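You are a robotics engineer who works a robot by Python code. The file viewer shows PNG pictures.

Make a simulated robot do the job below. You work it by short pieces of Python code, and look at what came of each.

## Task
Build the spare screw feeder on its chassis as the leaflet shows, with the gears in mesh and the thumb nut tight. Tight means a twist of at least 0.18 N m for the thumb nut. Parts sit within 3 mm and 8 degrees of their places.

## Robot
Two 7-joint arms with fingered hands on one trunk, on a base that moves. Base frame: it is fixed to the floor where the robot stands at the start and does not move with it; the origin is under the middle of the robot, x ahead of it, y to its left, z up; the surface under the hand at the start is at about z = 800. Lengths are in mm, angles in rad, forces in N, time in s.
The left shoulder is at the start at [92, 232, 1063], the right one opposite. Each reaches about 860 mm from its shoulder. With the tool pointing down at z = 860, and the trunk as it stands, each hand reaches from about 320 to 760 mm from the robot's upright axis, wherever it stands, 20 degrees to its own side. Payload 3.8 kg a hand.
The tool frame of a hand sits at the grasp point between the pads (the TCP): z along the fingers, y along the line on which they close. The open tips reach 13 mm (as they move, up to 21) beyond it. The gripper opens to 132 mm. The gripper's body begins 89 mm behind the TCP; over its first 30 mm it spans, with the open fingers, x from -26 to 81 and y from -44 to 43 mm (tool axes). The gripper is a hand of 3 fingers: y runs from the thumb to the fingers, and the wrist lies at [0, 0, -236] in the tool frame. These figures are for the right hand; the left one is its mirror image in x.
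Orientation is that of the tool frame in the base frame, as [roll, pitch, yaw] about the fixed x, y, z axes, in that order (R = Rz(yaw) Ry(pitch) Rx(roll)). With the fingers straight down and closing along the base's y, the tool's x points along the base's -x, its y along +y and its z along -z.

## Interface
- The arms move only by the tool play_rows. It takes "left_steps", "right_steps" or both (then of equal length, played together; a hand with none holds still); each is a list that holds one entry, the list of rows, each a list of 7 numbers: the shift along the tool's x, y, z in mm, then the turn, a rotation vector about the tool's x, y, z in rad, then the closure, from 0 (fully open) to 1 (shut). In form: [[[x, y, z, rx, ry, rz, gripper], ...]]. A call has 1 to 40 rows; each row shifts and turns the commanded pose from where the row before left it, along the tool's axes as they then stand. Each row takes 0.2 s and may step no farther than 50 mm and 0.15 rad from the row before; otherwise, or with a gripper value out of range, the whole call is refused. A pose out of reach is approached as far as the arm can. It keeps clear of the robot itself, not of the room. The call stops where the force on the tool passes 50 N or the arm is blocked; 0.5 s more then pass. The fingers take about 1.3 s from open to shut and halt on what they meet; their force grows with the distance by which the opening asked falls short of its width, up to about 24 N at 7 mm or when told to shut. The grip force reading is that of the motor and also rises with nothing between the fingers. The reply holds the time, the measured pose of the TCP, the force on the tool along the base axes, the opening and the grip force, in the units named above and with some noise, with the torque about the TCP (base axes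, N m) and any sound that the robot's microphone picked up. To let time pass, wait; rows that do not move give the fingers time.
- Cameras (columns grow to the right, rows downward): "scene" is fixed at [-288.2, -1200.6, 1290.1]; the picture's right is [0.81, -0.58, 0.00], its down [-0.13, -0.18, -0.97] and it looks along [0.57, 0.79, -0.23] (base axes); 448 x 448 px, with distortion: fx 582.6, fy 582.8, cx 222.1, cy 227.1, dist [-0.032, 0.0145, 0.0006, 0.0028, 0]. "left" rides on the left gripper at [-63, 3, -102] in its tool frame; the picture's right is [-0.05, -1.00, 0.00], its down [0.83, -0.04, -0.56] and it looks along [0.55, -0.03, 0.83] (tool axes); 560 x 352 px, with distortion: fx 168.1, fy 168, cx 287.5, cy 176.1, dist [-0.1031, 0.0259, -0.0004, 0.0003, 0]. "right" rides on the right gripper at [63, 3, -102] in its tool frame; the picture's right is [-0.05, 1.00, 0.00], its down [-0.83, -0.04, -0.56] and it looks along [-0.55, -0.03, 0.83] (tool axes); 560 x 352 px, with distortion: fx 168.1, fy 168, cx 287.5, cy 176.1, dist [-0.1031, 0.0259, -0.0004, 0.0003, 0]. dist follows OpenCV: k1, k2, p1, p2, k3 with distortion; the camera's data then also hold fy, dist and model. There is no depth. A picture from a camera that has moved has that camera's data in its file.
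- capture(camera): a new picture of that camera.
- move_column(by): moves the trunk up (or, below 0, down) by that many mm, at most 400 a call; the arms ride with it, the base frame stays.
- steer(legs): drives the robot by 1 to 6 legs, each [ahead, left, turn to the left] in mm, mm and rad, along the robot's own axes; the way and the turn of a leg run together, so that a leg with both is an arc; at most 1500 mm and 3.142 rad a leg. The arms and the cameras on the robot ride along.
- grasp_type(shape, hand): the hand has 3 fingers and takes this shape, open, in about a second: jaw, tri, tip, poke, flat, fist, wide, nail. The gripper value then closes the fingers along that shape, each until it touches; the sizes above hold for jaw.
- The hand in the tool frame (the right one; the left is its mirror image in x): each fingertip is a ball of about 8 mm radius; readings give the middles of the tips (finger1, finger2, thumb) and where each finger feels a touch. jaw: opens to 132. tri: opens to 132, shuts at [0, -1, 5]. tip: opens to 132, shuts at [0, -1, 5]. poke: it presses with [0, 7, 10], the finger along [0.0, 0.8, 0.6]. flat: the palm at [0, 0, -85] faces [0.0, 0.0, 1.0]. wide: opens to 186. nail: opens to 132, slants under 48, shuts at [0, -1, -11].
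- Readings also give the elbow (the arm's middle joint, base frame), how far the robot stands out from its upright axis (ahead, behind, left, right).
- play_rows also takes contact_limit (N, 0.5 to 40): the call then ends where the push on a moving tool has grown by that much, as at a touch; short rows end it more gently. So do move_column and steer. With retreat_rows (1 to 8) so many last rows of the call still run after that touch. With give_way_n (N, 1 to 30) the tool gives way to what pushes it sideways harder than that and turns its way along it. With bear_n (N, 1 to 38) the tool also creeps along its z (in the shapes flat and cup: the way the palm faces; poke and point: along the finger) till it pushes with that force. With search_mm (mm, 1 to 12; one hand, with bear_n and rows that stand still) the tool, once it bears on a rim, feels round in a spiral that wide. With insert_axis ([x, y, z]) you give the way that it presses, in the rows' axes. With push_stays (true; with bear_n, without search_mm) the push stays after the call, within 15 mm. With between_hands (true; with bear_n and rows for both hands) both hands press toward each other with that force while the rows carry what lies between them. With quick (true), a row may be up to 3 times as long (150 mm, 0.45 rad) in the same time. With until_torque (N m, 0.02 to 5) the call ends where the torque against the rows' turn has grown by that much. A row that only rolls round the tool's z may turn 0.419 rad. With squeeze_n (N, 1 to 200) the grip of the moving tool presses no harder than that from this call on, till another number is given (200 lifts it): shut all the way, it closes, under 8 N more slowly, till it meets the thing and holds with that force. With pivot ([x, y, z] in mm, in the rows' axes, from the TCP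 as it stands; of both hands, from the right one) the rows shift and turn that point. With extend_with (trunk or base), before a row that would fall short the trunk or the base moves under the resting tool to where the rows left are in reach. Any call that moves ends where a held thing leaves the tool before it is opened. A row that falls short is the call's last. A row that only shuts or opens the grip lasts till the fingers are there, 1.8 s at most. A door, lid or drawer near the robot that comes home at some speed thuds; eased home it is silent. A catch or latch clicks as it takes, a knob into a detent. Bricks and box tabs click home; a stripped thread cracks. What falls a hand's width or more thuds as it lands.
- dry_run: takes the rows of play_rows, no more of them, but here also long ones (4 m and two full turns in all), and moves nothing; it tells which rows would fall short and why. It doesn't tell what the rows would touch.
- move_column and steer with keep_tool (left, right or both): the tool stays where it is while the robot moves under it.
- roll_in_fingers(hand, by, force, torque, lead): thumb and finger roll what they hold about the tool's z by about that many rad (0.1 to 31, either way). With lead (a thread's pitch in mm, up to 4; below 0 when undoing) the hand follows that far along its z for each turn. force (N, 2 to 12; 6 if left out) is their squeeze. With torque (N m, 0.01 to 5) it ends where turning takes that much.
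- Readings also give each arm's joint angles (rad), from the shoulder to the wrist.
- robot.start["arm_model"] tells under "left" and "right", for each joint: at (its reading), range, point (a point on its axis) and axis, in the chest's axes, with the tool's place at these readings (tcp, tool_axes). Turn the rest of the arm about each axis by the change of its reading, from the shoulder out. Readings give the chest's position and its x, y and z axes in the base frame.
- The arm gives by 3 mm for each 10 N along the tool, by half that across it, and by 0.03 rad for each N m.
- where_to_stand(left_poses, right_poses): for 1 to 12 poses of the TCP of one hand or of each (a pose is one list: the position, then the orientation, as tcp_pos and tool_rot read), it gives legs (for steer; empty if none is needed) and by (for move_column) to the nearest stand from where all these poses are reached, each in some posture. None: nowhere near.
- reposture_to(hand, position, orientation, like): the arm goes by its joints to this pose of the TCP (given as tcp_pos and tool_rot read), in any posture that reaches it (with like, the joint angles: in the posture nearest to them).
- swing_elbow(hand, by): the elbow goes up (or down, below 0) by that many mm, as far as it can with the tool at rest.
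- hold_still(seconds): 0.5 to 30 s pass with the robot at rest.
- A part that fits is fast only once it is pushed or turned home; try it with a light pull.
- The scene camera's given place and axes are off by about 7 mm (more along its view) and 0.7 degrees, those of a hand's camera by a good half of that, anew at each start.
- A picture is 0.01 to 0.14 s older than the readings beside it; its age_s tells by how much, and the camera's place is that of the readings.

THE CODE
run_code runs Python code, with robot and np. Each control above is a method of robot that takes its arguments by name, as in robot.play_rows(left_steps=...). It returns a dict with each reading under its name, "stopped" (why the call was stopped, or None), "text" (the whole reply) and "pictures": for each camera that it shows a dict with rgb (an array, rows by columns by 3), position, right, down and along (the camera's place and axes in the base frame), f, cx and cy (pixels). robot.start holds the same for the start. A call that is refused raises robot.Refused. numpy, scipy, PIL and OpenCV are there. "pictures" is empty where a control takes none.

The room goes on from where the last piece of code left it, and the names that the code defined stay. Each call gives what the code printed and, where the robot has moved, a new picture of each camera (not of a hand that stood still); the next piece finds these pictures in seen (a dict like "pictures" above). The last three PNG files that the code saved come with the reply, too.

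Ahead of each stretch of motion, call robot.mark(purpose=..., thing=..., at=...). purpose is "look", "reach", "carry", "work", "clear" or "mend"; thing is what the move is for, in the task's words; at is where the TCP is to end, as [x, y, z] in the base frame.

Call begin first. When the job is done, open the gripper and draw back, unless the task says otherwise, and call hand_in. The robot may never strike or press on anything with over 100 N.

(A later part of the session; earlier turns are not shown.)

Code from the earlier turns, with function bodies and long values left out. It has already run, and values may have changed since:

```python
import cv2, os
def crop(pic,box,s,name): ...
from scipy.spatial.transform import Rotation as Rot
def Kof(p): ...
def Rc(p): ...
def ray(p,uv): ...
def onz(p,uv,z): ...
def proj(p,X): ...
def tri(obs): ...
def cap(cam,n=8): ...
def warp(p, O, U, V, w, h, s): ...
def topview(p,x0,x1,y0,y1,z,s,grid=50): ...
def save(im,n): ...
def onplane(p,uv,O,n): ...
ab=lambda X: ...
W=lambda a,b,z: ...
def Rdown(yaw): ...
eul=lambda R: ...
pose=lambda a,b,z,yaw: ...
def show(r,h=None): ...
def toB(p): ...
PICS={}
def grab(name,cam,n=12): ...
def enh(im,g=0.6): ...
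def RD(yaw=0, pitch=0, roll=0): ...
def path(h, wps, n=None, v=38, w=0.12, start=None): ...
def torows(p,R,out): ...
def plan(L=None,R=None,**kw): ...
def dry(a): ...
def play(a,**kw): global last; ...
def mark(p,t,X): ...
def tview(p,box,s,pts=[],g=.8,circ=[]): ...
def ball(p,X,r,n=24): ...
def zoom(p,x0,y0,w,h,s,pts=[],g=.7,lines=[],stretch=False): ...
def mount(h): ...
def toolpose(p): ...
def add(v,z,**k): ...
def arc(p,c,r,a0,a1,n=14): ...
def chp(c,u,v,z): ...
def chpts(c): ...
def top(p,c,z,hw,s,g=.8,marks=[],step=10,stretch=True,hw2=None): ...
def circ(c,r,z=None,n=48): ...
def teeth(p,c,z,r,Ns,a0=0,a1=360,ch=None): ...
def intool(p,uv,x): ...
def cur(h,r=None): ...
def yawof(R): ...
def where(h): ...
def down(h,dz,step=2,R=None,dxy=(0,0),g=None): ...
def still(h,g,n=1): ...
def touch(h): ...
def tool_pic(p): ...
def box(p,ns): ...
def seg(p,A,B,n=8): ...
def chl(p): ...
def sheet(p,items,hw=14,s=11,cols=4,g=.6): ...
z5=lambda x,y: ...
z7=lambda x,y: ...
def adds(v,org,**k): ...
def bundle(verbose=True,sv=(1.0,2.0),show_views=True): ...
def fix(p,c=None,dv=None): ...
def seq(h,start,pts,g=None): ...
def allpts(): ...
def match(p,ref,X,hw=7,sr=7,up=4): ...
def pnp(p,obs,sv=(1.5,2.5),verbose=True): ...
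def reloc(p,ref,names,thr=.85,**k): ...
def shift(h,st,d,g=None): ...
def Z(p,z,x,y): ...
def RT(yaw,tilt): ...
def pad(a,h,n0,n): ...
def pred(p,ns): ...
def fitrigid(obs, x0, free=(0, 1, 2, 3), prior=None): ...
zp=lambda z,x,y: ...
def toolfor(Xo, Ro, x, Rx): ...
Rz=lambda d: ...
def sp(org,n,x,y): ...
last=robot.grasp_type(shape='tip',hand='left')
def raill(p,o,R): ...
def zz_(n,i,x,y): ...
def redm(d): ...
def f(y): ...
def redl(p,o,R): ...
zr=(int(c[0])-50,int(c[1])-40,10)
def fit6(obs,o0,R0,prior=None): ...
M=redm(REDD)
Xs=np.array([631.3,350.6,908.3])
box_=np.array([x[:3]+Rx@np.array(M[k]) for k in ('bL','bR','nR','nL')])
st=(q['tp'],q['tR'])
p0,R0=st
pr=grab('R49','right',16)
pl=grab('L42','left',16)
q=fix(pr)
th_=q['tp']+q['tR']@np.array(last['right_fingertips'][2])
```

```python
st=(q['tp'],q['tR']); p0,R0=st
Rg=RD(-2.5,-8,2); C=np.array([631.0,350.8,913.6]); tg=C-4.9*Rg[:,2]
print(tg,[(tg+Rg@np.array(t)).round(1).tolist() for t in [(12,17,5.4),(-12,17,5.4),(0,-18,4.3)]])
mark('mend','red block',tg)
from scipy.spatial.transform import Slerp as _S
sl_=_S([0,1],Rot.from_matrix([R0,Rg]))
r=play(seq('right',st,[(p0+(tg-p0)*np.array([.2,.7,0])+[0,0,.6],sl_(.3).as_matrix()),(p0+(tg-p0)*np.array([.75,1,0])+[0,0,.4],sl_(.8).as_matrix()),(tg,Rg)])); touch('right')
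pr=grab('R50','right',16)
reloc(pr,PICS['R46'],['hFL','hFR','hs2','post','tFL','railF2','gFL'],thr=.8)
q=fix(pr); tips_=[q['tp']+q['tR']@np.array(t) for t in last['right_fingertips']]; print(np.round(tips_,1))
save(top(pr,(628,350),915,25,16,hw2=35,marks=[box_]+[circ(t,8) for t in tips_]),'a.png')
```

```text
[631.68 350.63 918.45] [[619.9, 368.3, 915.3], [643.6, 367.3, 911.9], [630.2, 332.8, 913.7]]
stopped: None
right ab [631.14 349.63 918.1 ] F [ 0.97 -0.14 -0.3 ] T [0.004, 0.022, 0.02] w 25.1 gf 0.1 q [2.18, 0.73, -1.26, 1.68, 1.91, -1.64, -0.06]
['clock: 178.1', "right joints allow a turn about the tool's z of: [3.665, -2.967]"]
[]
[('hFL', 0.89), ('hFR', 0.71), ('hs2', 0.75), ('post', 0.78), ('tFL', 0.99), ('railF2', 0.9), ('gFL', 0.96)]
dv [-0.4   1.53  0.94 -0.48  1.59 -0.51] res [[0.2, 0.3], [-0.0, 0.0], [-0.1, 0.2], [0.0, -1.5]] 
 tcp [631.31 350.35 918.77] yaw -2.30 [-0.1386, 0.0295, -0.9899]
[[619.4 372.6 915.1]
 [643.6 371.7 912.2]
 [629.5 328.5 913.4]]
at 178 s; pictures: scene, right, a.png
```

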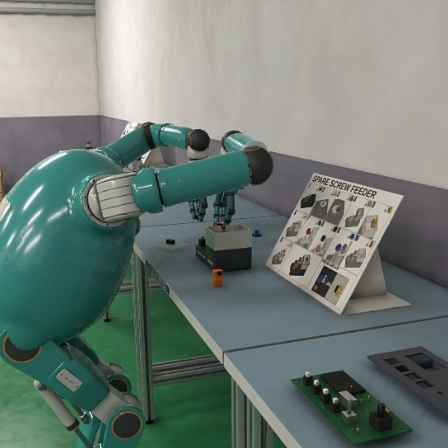

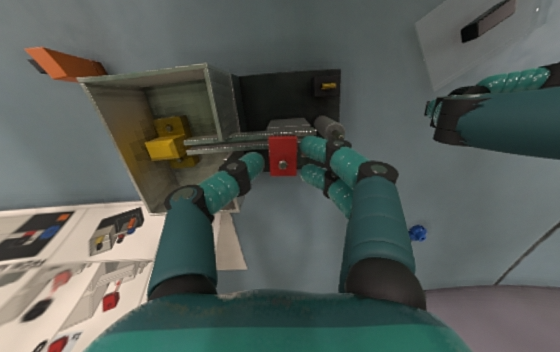

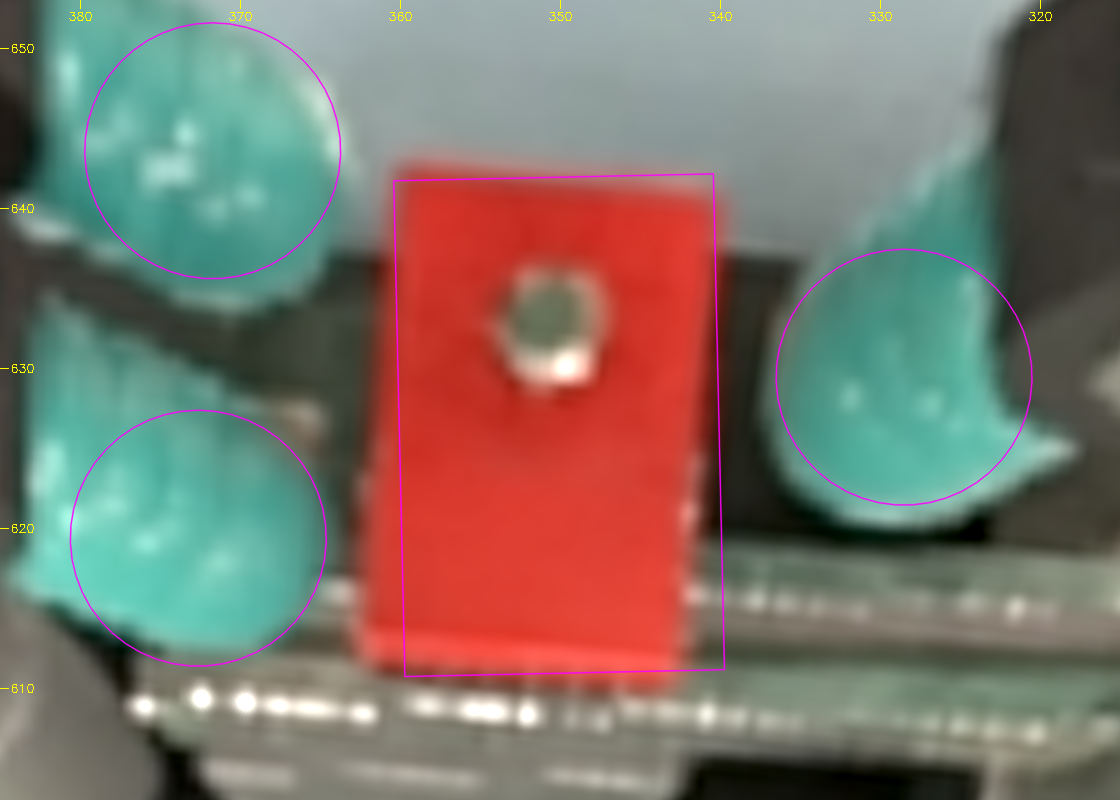

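```python
r=play(still('right',1.0,1),squeeze_n=6); touch('right'); print(last['right_fingertips'])
pr=grab('R51','right',24); pl=grab('L43','left',16); pl['dv']=PICS['L39']['dv']
reloc(pr,PICS['R50'],['hFL','hFR','hs2','post','tFL','railF2','gFL'],thr=.8)
q=fix(pr); tips_=[q['tp']+q['tR']@np.array(t) for t in last['right_fingertips']]; print(np.round(tips_,1))
save(top(pr,(628,350),915,25,16,hw2=35,marks=[box_]+[circ(t,8) for t in tips_]),'a.png')
save(zoom(pr,zr[0],zr[1],100,80,10,stretch=True),'b.png')
save(zoom(pl,400,90,160,120,8,stretch=True,lines=redl(pl,Xs,Rz(178.83))),'c.png')
```

```text
stopped: None
right ab [631.22 349.34 918.6 ] F [ 0.93 -0.36  0.2 ] T [0.004, 0.022, 0.02] w 17.1 gf 6.0 q [2.19, 0.73, -1.26, 1.68, 1.91, -1.64, -0.06]
['clock: 179.0', "right joints allow a turn about the tool's z of: [3.665, -2.967]"]
['right_touch: [[11.1, 9.6, 4.8], [-10.5, 11.4, 5.5], [0.0, -9.0, 4.6]]']
[[11.9, 17.1, 5.4], [-11.7, 18.0, 5.3], [0.1, -17.7, 3.6]]
[('hFL', 0.96), ('hFR', 1.0), ('hs2', 0.9), ('post', 0.72), ('tFL', 1.0), ('railF2', 0.99), ('gFL', 0.99)]
dv [-0.55  1.53  0.85 -0.48  0.09 -0.23] res [[0.1, -0.1], [-0.1, 0.1], [-0.0, -0.0], [0.0, 0.0], [0.1, -0.1], [-0.0, 0.1]] 
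 tcp [631.31 350.09 919.17] yaw -2.30 [-0.1355, 0.0293, -0.9903]
[[619.5 367.8 915.9]
 [642.9 367.8 912.8]
 [630.  332.5 915.2]]
at 179 s; pictures: scene, right, a.png, b.png, c.png
```

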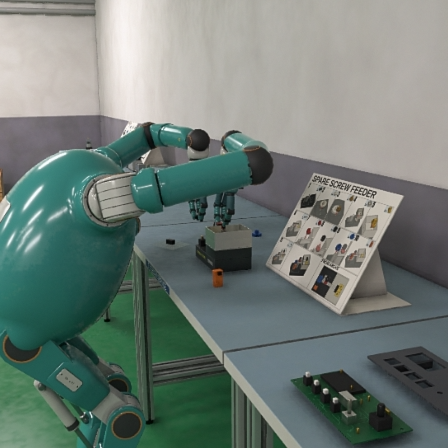

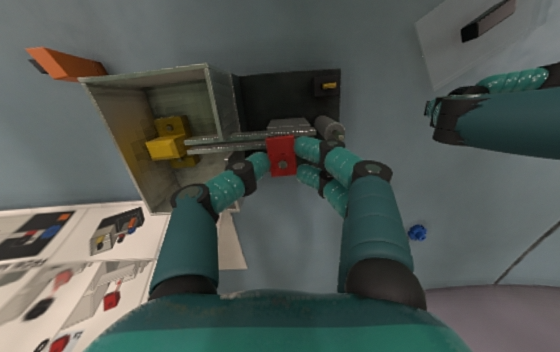

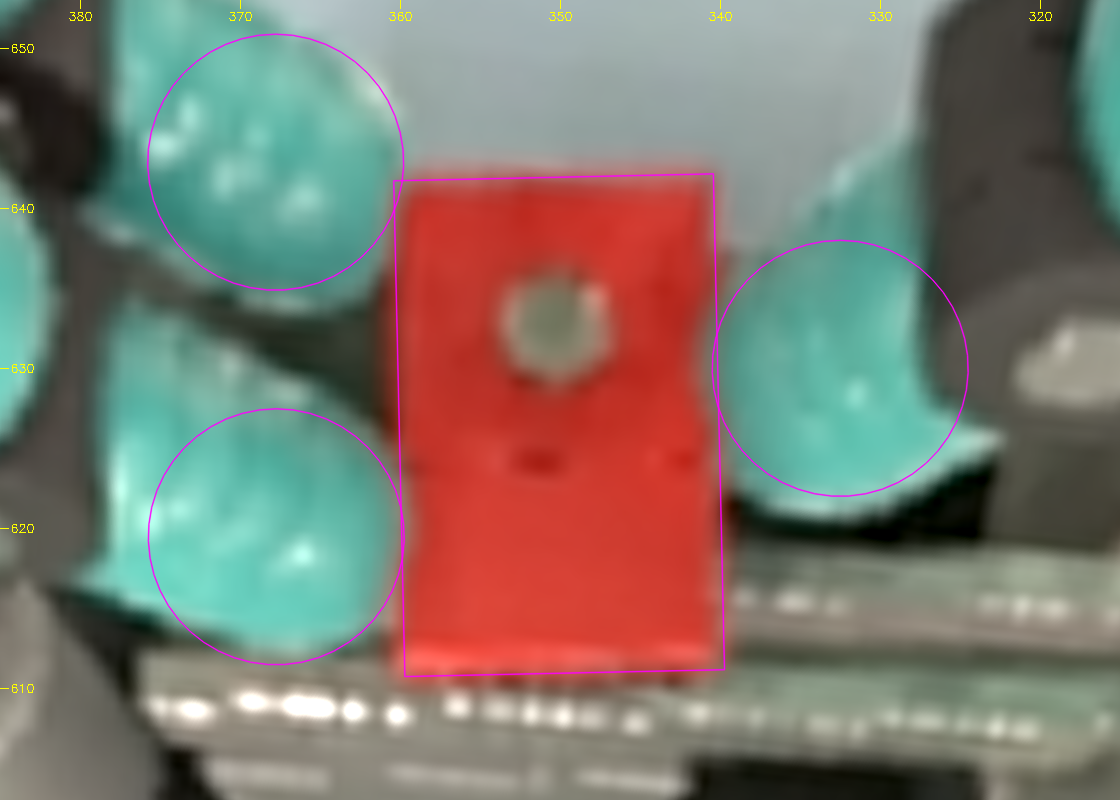

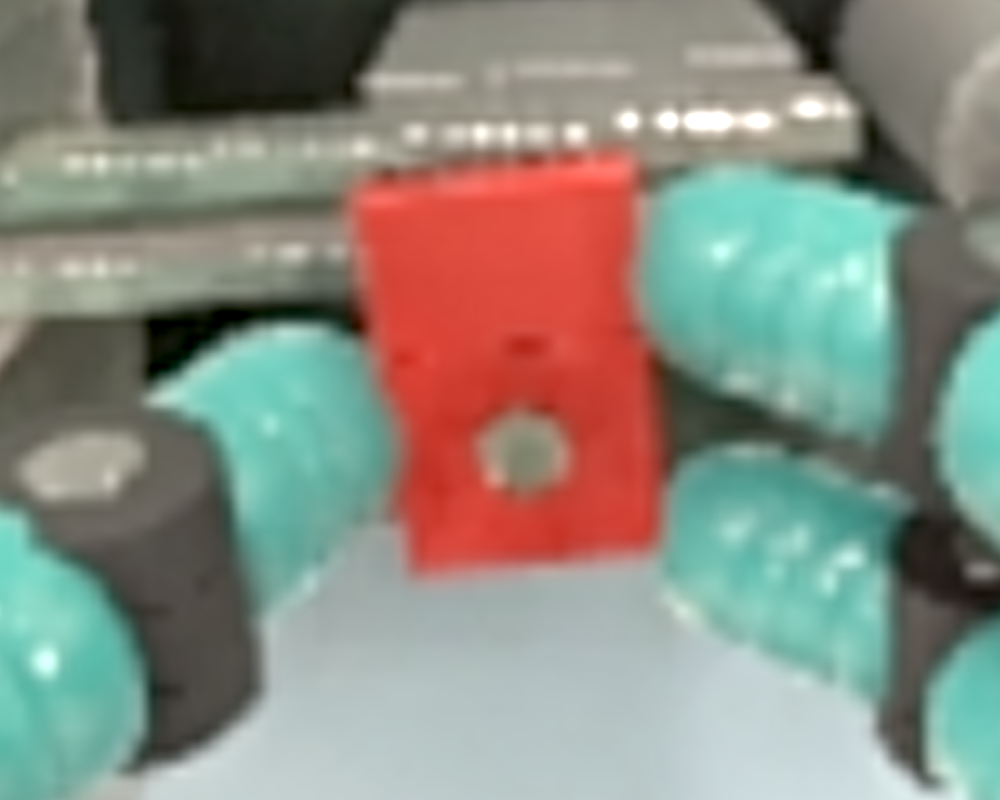

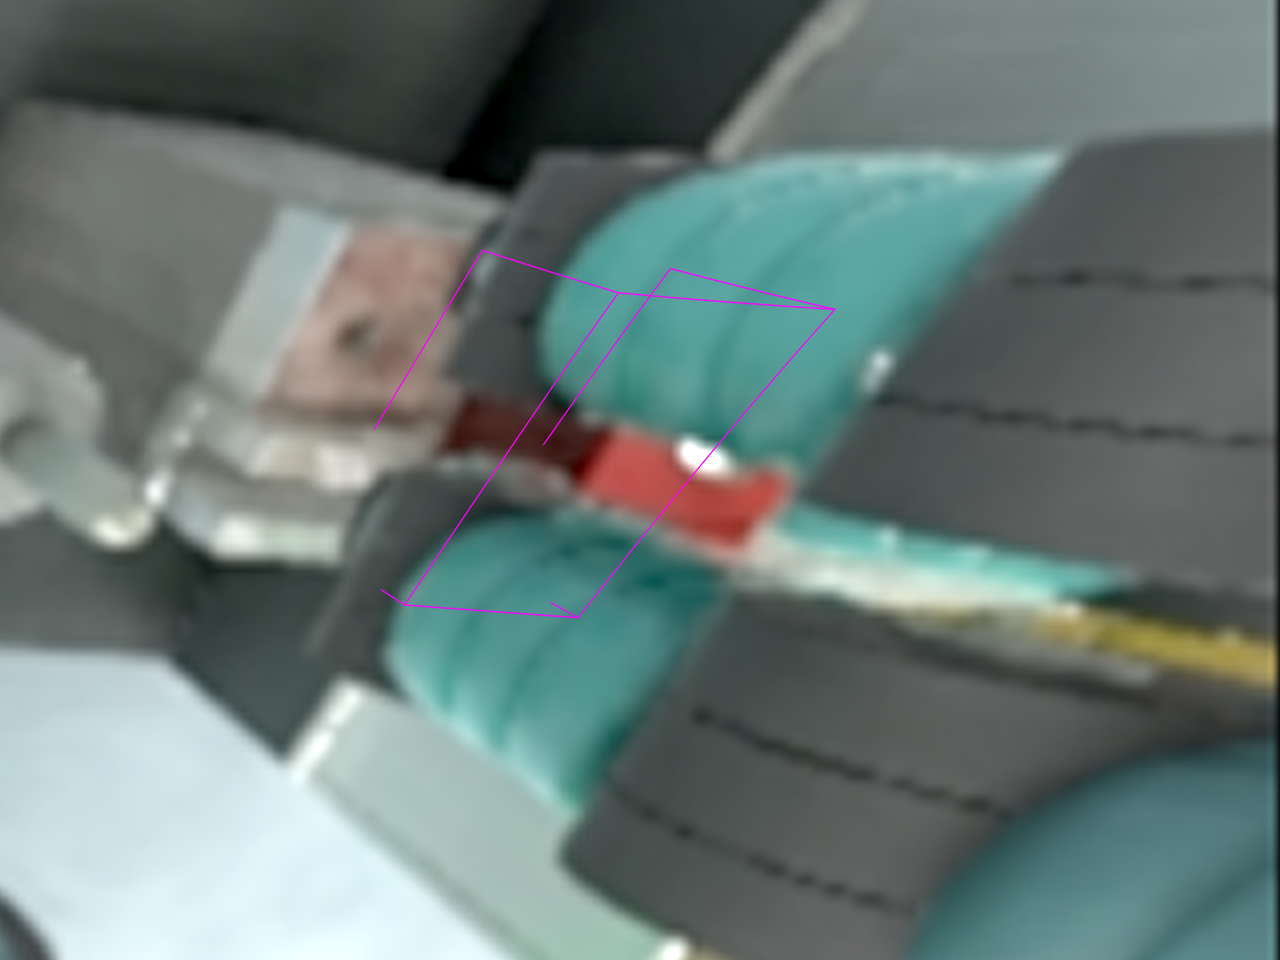

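```python
st=(q['tp'],q['tR']); p0,R0=st
piv=np.array([631.8,350.4,915.0]); Q=Rz(-.7)@Rot.from_euler('y',-np.radians(2.5)).as_matrix()
p1=piv+Q@(p0-piv); R1_=Q@R0; print(p1-p0,R1_[:,2])
pts=[(p1+[.15,0,.4],R1_)]+[(p1+[.2,0,-z_],R1_) for z_ in (.6,1.6,2.6,3.6,4.6)]
r=play(seq('right',st,pts),contact_limit=3.5); touch('right')
pr=grab('R52','right',24); pl=grab('L44','left',16); pl['dv']=PICS['L39']['dv']
reloc(pr,PICS['R51'],['hFL','hFR','hs2','post','tFL','railF2','gFL'],thr=.8)
q=fix(pr); tips_=[q['tp']+q['tR']@np.array(t) for t in last['right_fingertips']]; print(np.round(tips_,1))
save(zoom(pr,zr[0],zr[1],100,80,10,stretch=True,lines=redl(pr,Xs,Rz(178.83))),'b.png')
save(zoom(pl,400,90,160,120,8,stretch=True,lines=redl(pl,Xs,Rz(178.83))),'c.png')
```

```text
[-0.18  0.01 -0.03] [-0.09  0.03 -1.  ]
stopped: stopped in row 6 (right hand): the force on the tool changed by as much as was asked; the commanded pose now lies on the row's line, as far along as the tool got
right ab [630.86 349.86 918.  ] F [ 0.26 -0.55  1.9 ] T [-0.004, -0.022, -0.01] w 17.1 gf 5.4 q [2.19, 0.73, -1.26, 1.72, 1.88, -1.62, -0.02]
['clock: 180.6', "right joints allow a turn about the tool's z of: [3.491, -2.967]", "stopped in row 6 (right hand): the force on the tool changed by as much as was asked; the commanded pose now lies on the row's line, as far along as the tool got"]
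['right_touch: [[11.5, 9.9, 4.7], [-10.8, 10.8, 5.7], [-0.3, -8.4, 3.8]]']
[('hFL', 0.92), ('hFR', 0.92), ('hs2', 0.91), ('post', 0.94), ('tFL', 1.0), ('railF2', 0.96), ('gFL', 0.98)]
dv [ 1.07  0.69  0.72  0.88 -0.38  1.71] res [[-0.2, -0.4], [-0.1, 0.1], [-0.0, 0.5], [-0.2, -0.2], [0.1, 0.0], [0.4, -0.3], [0.2, 0.4]] 
 tcp [630.9  350.66 918.57] yaw -2.96 [-0.0946, 0.0302, -0.9951]
[[619.8 367.4 915.4]
 [643.6 367.3 913.1]
 [630.1 334.3 914.5]]
at 181 s; pictures: scene, b.png, c.png
```

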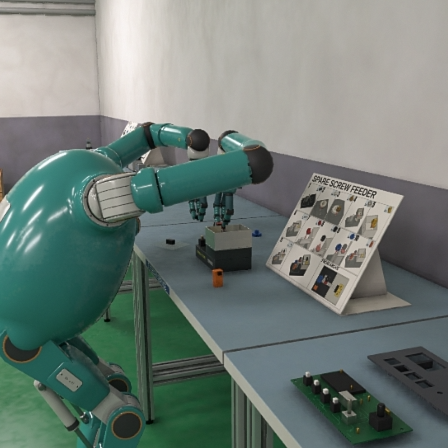

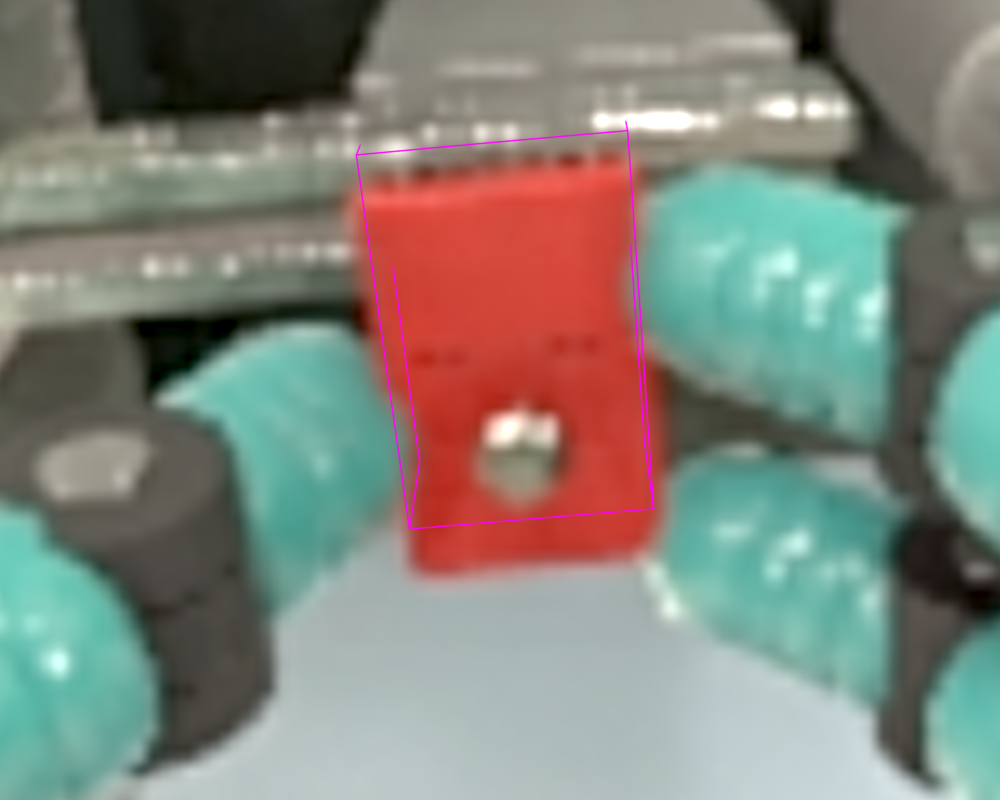

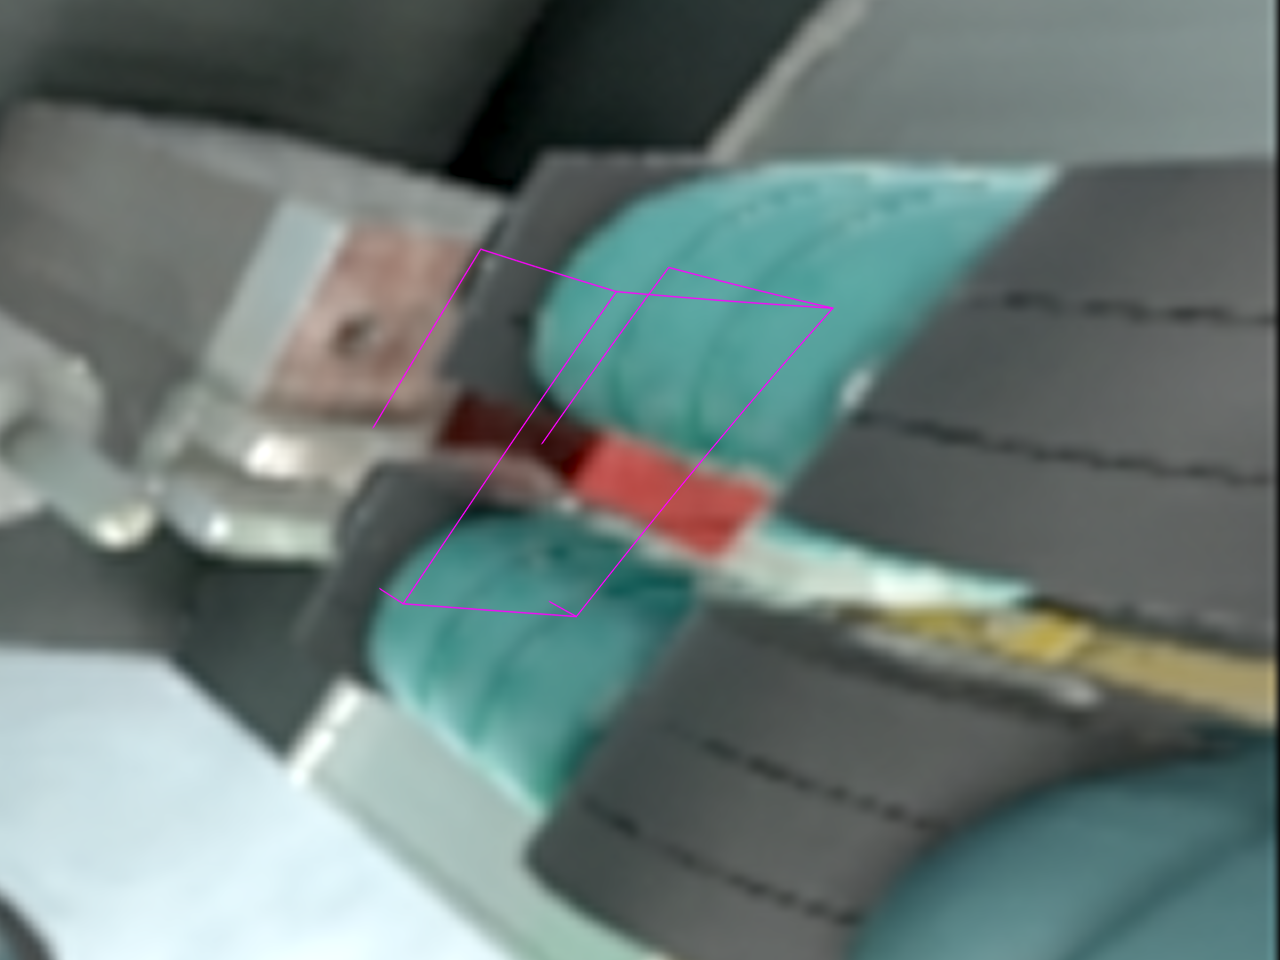

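```python
st=(q['tp'],q['tR']); p0,R0=st
Q=Rot.from_euler('y',-np.radians(1.2)).as_matrix(); R1_=Q@R0
pts=[(p0+[.3,0,.9],R0),(p0+[1.3,0,.9],R1_),(p0+[1.3,0,.9],R1_),(p0+[1.3,0,.9],R1_),(p0+[1.3,0,.9],R1_)]
r=play(seq('right',st,pts),squeeze_n=8); touch('right')
pr=grab('R53','right',24)
reloc(pr,PICS['R52'],['hFL','hFR','hs2','post','tFL','railF2','gFL'],thr=.8)
q=fix(pr)
save(zoom(pr,zr[0],zr[1],100,80,10,stretch=True),'b.png')
save(np.hstack([top(PICS[n],(628,350),915,22,16,hw2=18,marks=[box_]) for n in ('R52','R53')]),'a.png')
```

```text
stopped: None
right ab [631.44 350.03 918.1 ] F [-1.54 -1.16  0.1 ] T [0.0, 0.0, 0.03] w 16.7 gf 7.5 q [2.2, 0.74, -1.26, 1.73, 1.86, -1.62, -0.02]
['clock: 181.7', "right joints allow a turn about the tool's z of: [3.142, -2.967]"]
['right_touch: [[10.1, 9.9, 4.7], [-10.1, 11.3, 4.1], [0.1, -8.9, 3.9]]']
[('hFL', 0.9), ('hFR', 0.95), ('hs2', 0.95), ('post', 0.93), ('tFL', 1.0), ('railF2', 0.99), ('gFL', 0.99)]
dv [ 0.34  0.11  0.3  -1.46  0.34  1.71] res [[0.3, 0.3], [0.0, -0.0], [-0.1, 0.0], [0.3, -0.2], [-0.2, -0.2], [-0.5, 0.0], [-0.1, 0.0]] 
 tcp [631.74 350.91 918.53] yaw -2.99 [-0.079, 0.0298, -0.9964]
at 182 s; pictures: scene, b.png, a.png
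```

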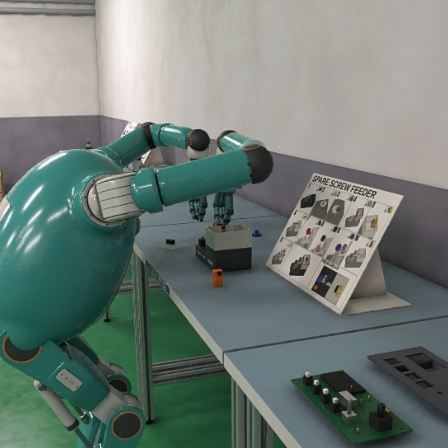

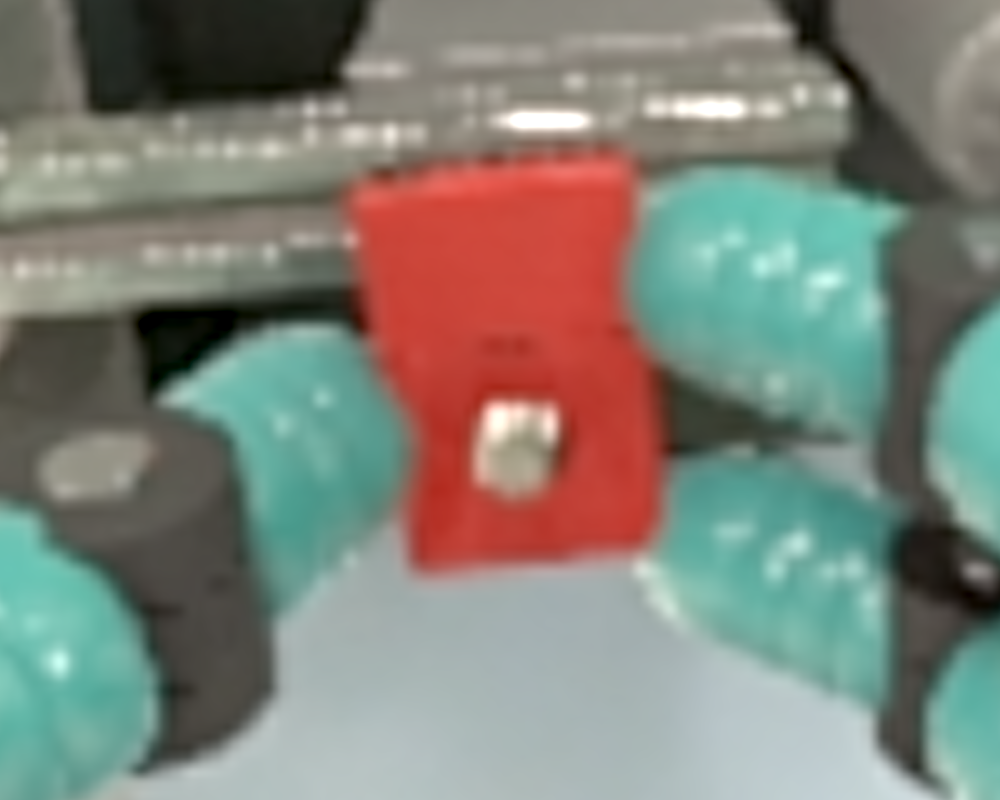

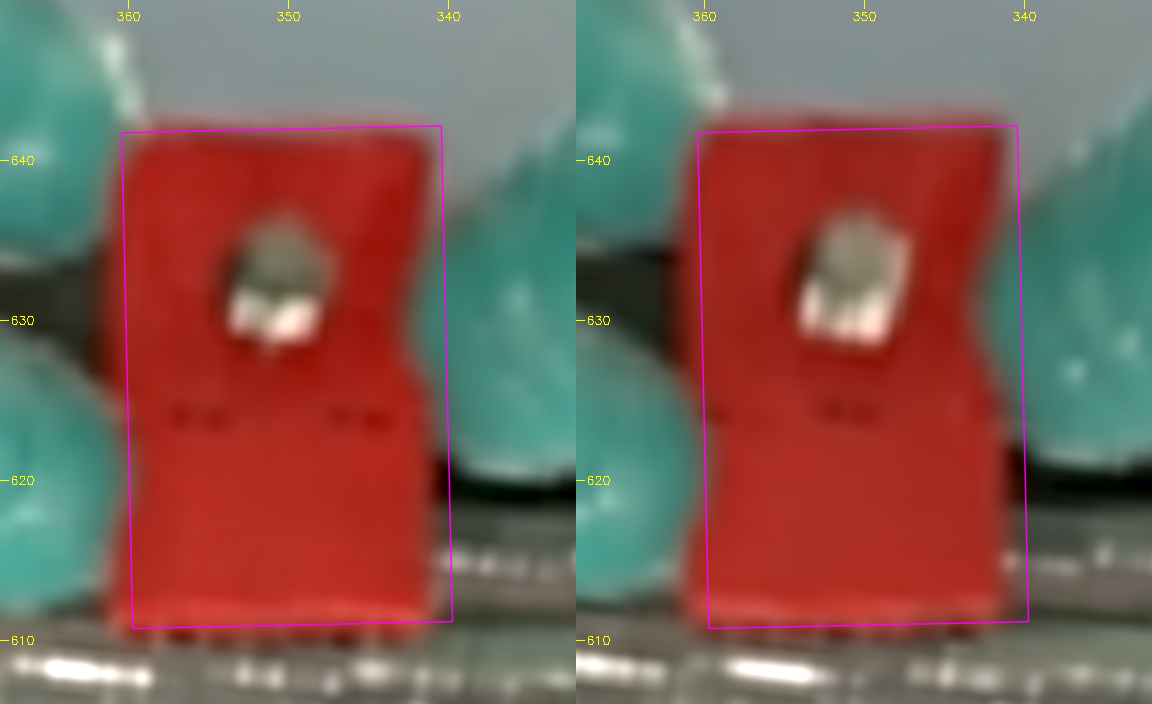

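```python
st=(q['tp'],q['tR']); p0,R0=st
R1_=Rz(-1.0)@R0
pts=[(p0+[0,-.3,0],R1_)]+[(p0+[0.1,-.3,-z_],R1_) for z_ in (1,2,3,4,5,6)]
r=play(seq('right',st,pts),contact_limit=5); touch('right')
pr=grab('R54','right',24); pl=grab('L45','left',16); pl['dv']=PICS['L39']['dv']
reloc(pr,PICS['R53'],['hFL','hFR','hs2','post','tFL','railF2','gFL'],thr=.8)
q=fix(pr); tips_=[q['tp']+q['tR']@np.array(t) for t in last['right_fingertips']]; print(np.round(tips_,1))
save(zoom(pr,zr[0],zr[1],100,80,10,stretch=True,lines=redl(pr,Xs,Rz(178.83))),'b.png')
save(zoom(pl,400,90,160,120,8,stretch=True,lines=redl(pl,Xs,Rz(178.83))),'c.png')
```

```text
stopped: stopped in row 7 (right hand): the force on the tool changed by as much as was asked; the commanded pose now lies on the row's line, as far along as the tool got
right ab [631.55 350.37 914.1 ] F [-2.41 -0.68  0.6 ] T [0.019, 0.005, -0.01] w 17.0 gf 8.4 q [2.19, 0.74, -1.26, 1.73, 1.86, -1.61, 0.0]
['clock: 183.9', "right joints allow a turn about the tool's z of: [3.491, -2.967]", "stopped in row 7 (right hand): the force on the tool changed by as much as was asked; the commanded pose now lies on the row's line, as far along as the tool got"]
['right_touch: [[10.5, 11.1, 6.7], [-10.6, 11.7, 4.0], [0.8, -9.1, 4.1]]']
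[('hFL', 0.95), ('hFR', 0.97), ('hs2', 0.93), ('post', 0.95), ('tFL', 1.0), ('railF2', 0.98), ('gFL', 0.98)]
dv [0.91 1.28 0.78 0.   0.16 0.74] res [[-0.2, -0.1], [-0.0, -0.0], [0.2, 0.1], [-0.0, -0.0], [0.0, -0.0], [0.1, 0.0], [0.1, 0.1]] 
 tcp [631.69 350.57 915.63] yaw -3.92 [-0.0796, 0.0331, -0.9963]
[[621.  367.5 912.3]
 [644.7 367.  910.3]
 [630.7 334.2 911.6]]
at 184 s; pictures: scene, b.png, c.png
```

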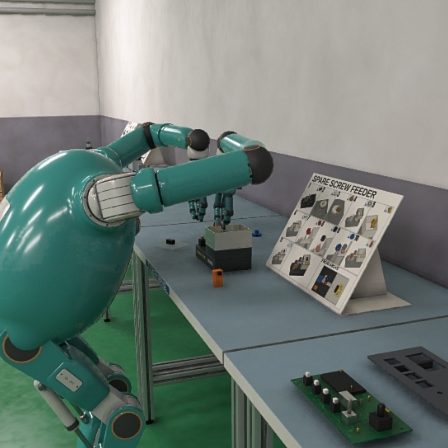

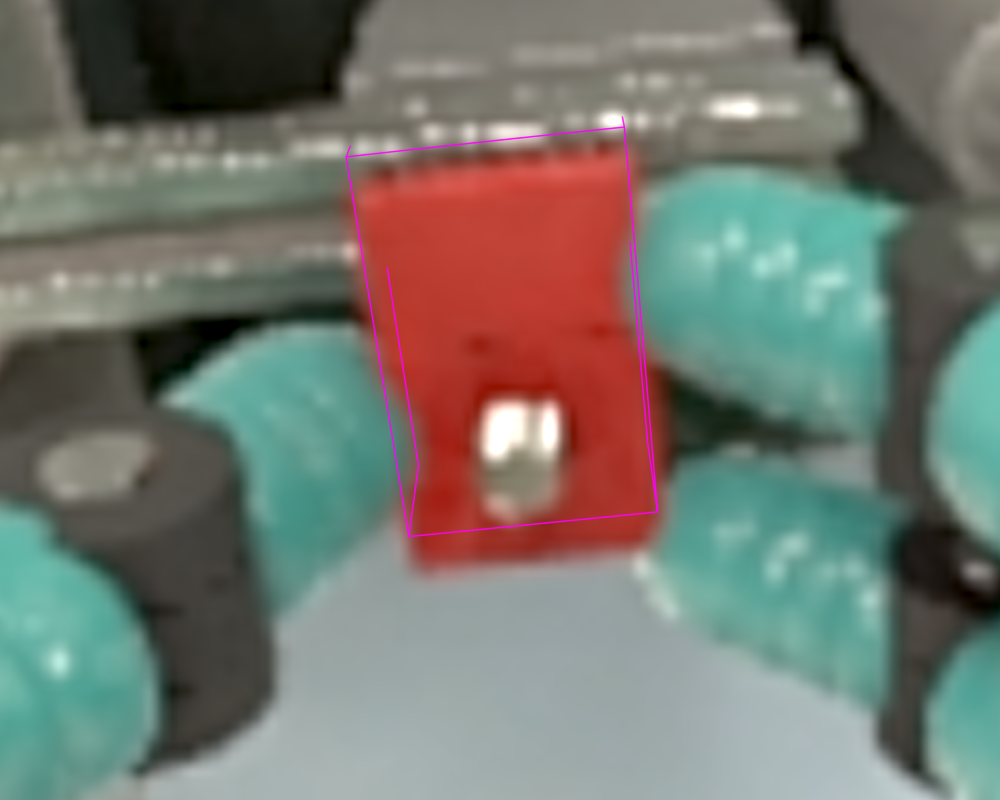

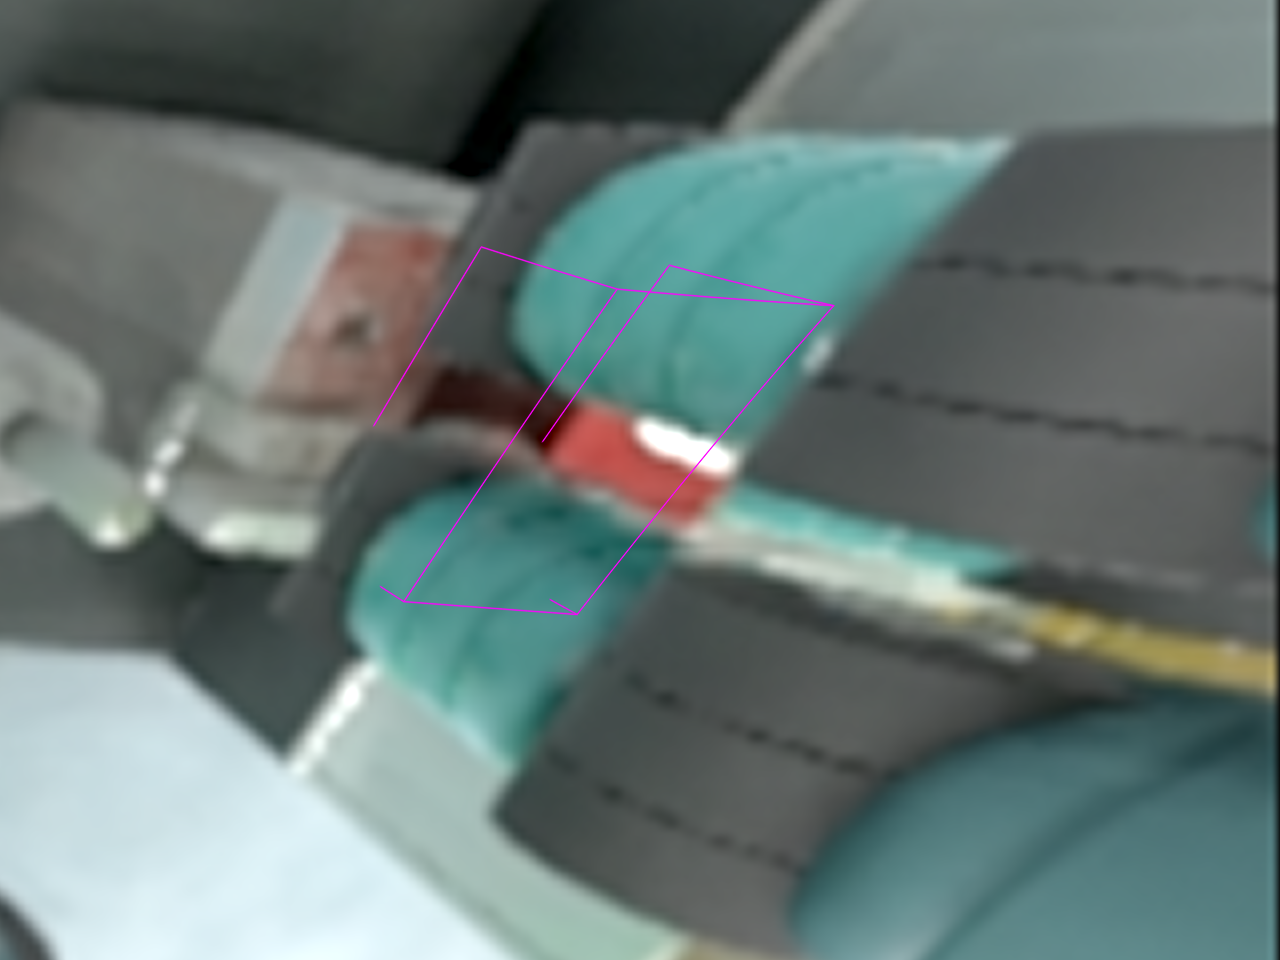

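```python
mark('clear','red block',(632,351,950))
r=play({'right':[[0,0,-0.3,0,0,0,.82]]}); touch('right'); print(last['right_fingertips'])
pr=grab('R55','right',24); pl=grab('L46','left',16); pl['dv']=PICS['L39']['dv']
reloc(pr,PICS['R54'],['hFL','hFR','hs2','post','tFL','railF2','gFL'],thr=.8)
save(zoom(pr,zr[0],zr[1],100,80,10,stretch=True,lines=redl(pr,Xs,Rz(178.83))),'b.png')
save(zoom(pl,400,90,160,120,8,stretch=True,lines=redl(pl,Xs,Rz(178.83))),'c.png')
```

```text
stopped: None
right ab [632.5 349.6 915.9] F [0.89 0.15 1.  ] T [-0.017, -0.015, -0.01] w 22.4 gf 0.1 q [2.19, 0.74, -1.26, 1.73, 1.86, -1.61, 0.0]
['clock: 184.9', "right joints allow a turn about the tool's z of: [3.491, -2.967]"]
[]
[[12.4, 19.0, 5.0], [-12.1, 20.7, 5.2], [-0.3, -19.3, 3.8]]
[('hFL', 0.97), ('hFR', 0.97), ('hs2', 0.95), ('post', 0.95), ('tFL', 1.0), ('railF2', 0.99), ('gFL', 0.99)]
dv [ 0.25  1.2   0.12  0.16 -0.39 -0.6 ] res [[0.1, 0.2], [0.1, -0.2], [-0.3, -0.1], [0.3, 0.0], [-0.1, 0.0], [0.1, 0.2], [-0.2, -0.1]] 
 tcp [632.67 350.57 915.63] yaw -3.97 [-0.078, 0.0328, -0.9964]
at 185 s; pictures: scene, right, b.png, c.png
```

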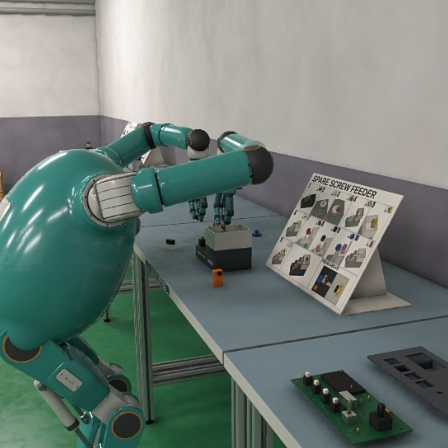

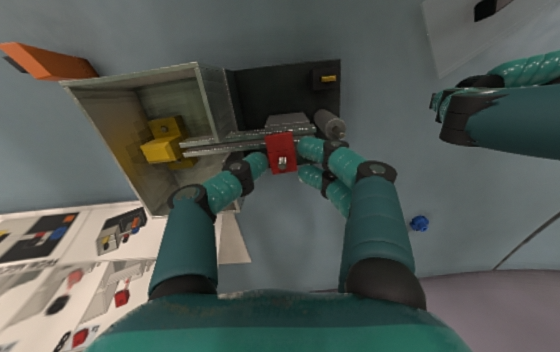

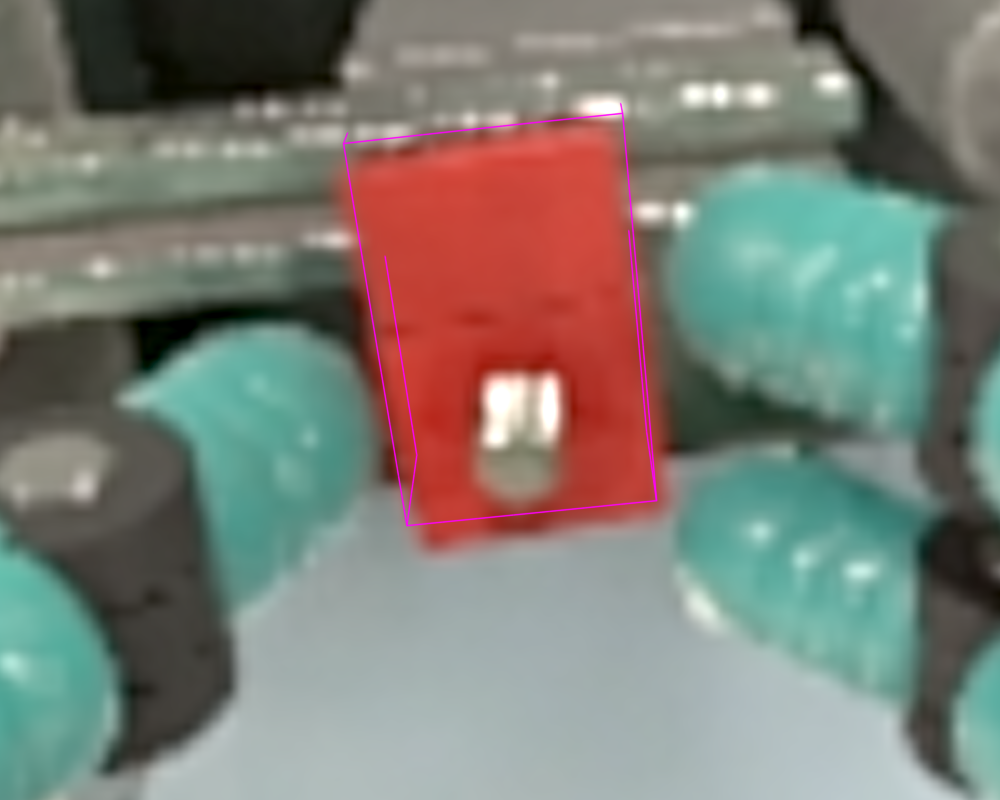

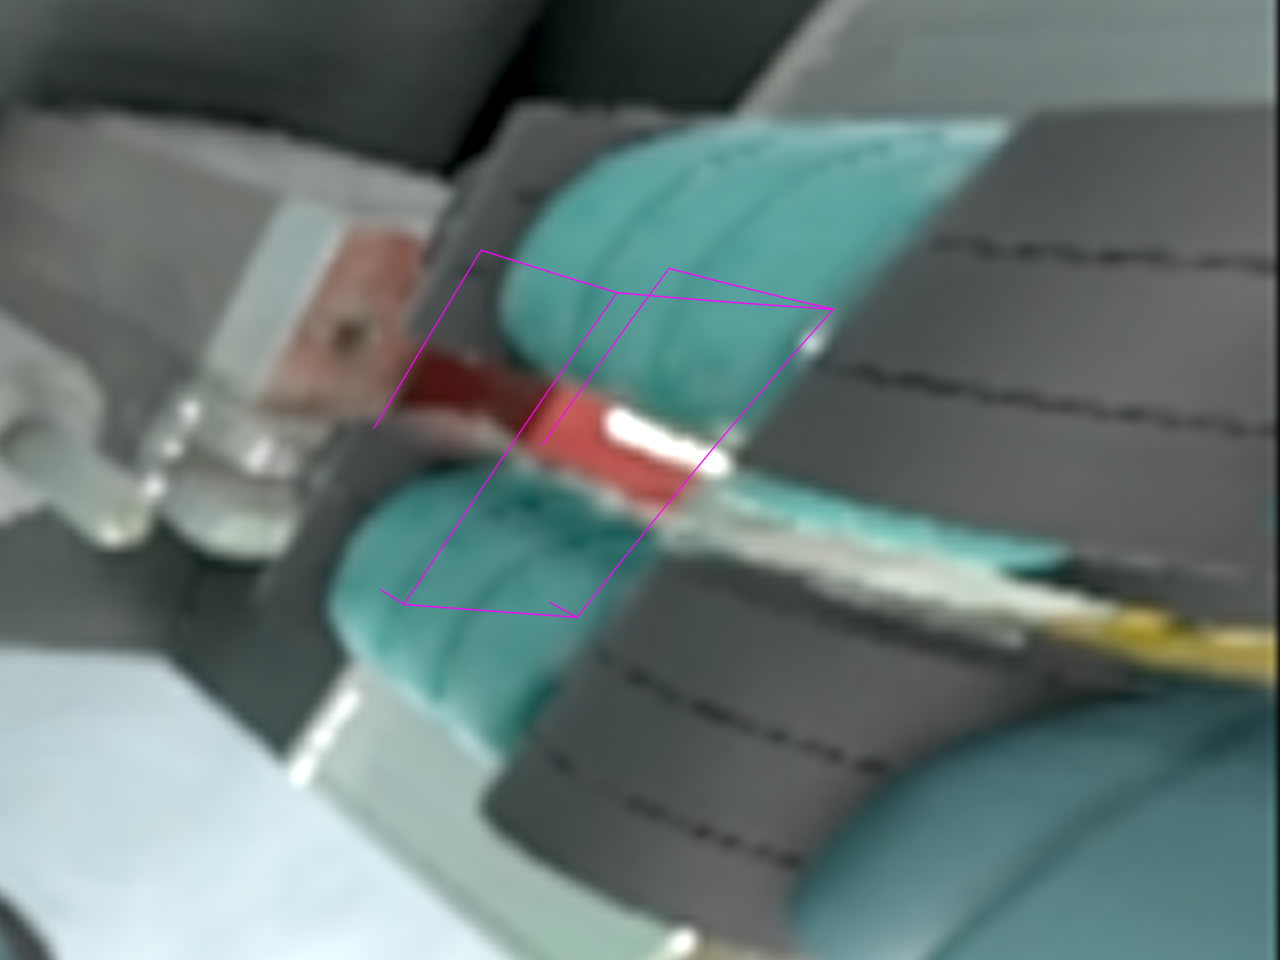

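```python
pk={'nL':(336,168),'nR':(612,128),'bL':(424,553),'bR':(670,510)}
x,Rx=fitrigid([(pr,M[k],zp(zr,*v)) for k,v in pk.items()],[631.3,350.6,909,180],free=(0,1,2,3))
ims=[]; ZS={}
for i,(n,hw) in enumerate([('R3b',32),('R6',70),('R16',32),('R42',32),('R21',24),('R46',50)]):
    p=PICS[n]; c=proj(fix(p),np.array([526,117,824]))[0]; s_=450/(2*hw)
    x0,y0=int(c[0])-hw,int(c[1])-hw
    t=zoom(p,x0,y0,2*hw,2*hw,s_,stretch=True)[:449,:449]; t=cv2.copyMakeBorder(t,0,450-t.shape[0],0,450-t.shape[1],cv2.BORDER_CONSTANT); cv2.putText(t,n,(4,14),0,.5,(255,255,0),1); ims.append(t)
    ZS[n]=(x0-(i%3)*2*hw,y0-(i//3)*2*hw,s_)
save(np.vstack([np.hstack(ims[:3]),np.hstack(ims[3:])]),'a.png')
ims=[]; ZK={}
for i,(n,hw) in enumerate([('R44',20),('R47',20),('R55',20),('L37',20),('L36',20),('L11',14)]):
    p=PICS[n]; c=proj(fix(p),np.array([579,396,850]))[0]; s_=450/(2*hw)
    x0,y0=int(c[0])-hw,int(c[1])-hw
    t=zoom(p,x0,y0,2*hw,2*hw,s_,stretch=True,g=.55)[:449,:449]; t=cv2.copyMakeBorder(t,0,450-t.shape[0],0,450-t.shape[1],cv2.BORDER_CONSTANT); cv2.putText(t,n,(4,14),0,.5,(255,255,0),1); ims.append(t)
    ZK[n]=(x0-(i%3)*2*hw,y0-(i//3)*2*hw,s_)
save(np.vstack([np.hstack(ims[:3]),np.hstack(ims[3:])]),'b.png')
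```

```text
pose [632.39 351.1  909.55 182.17   0.     0.  ] +- [0.38 0.16 0.96 0.44] res [[-0.1, 0.4], [0.1, -0.2], [-0.2, -0.4], [0.1, 0.2]]
at 185 s; pictures: a.png, b.png
```

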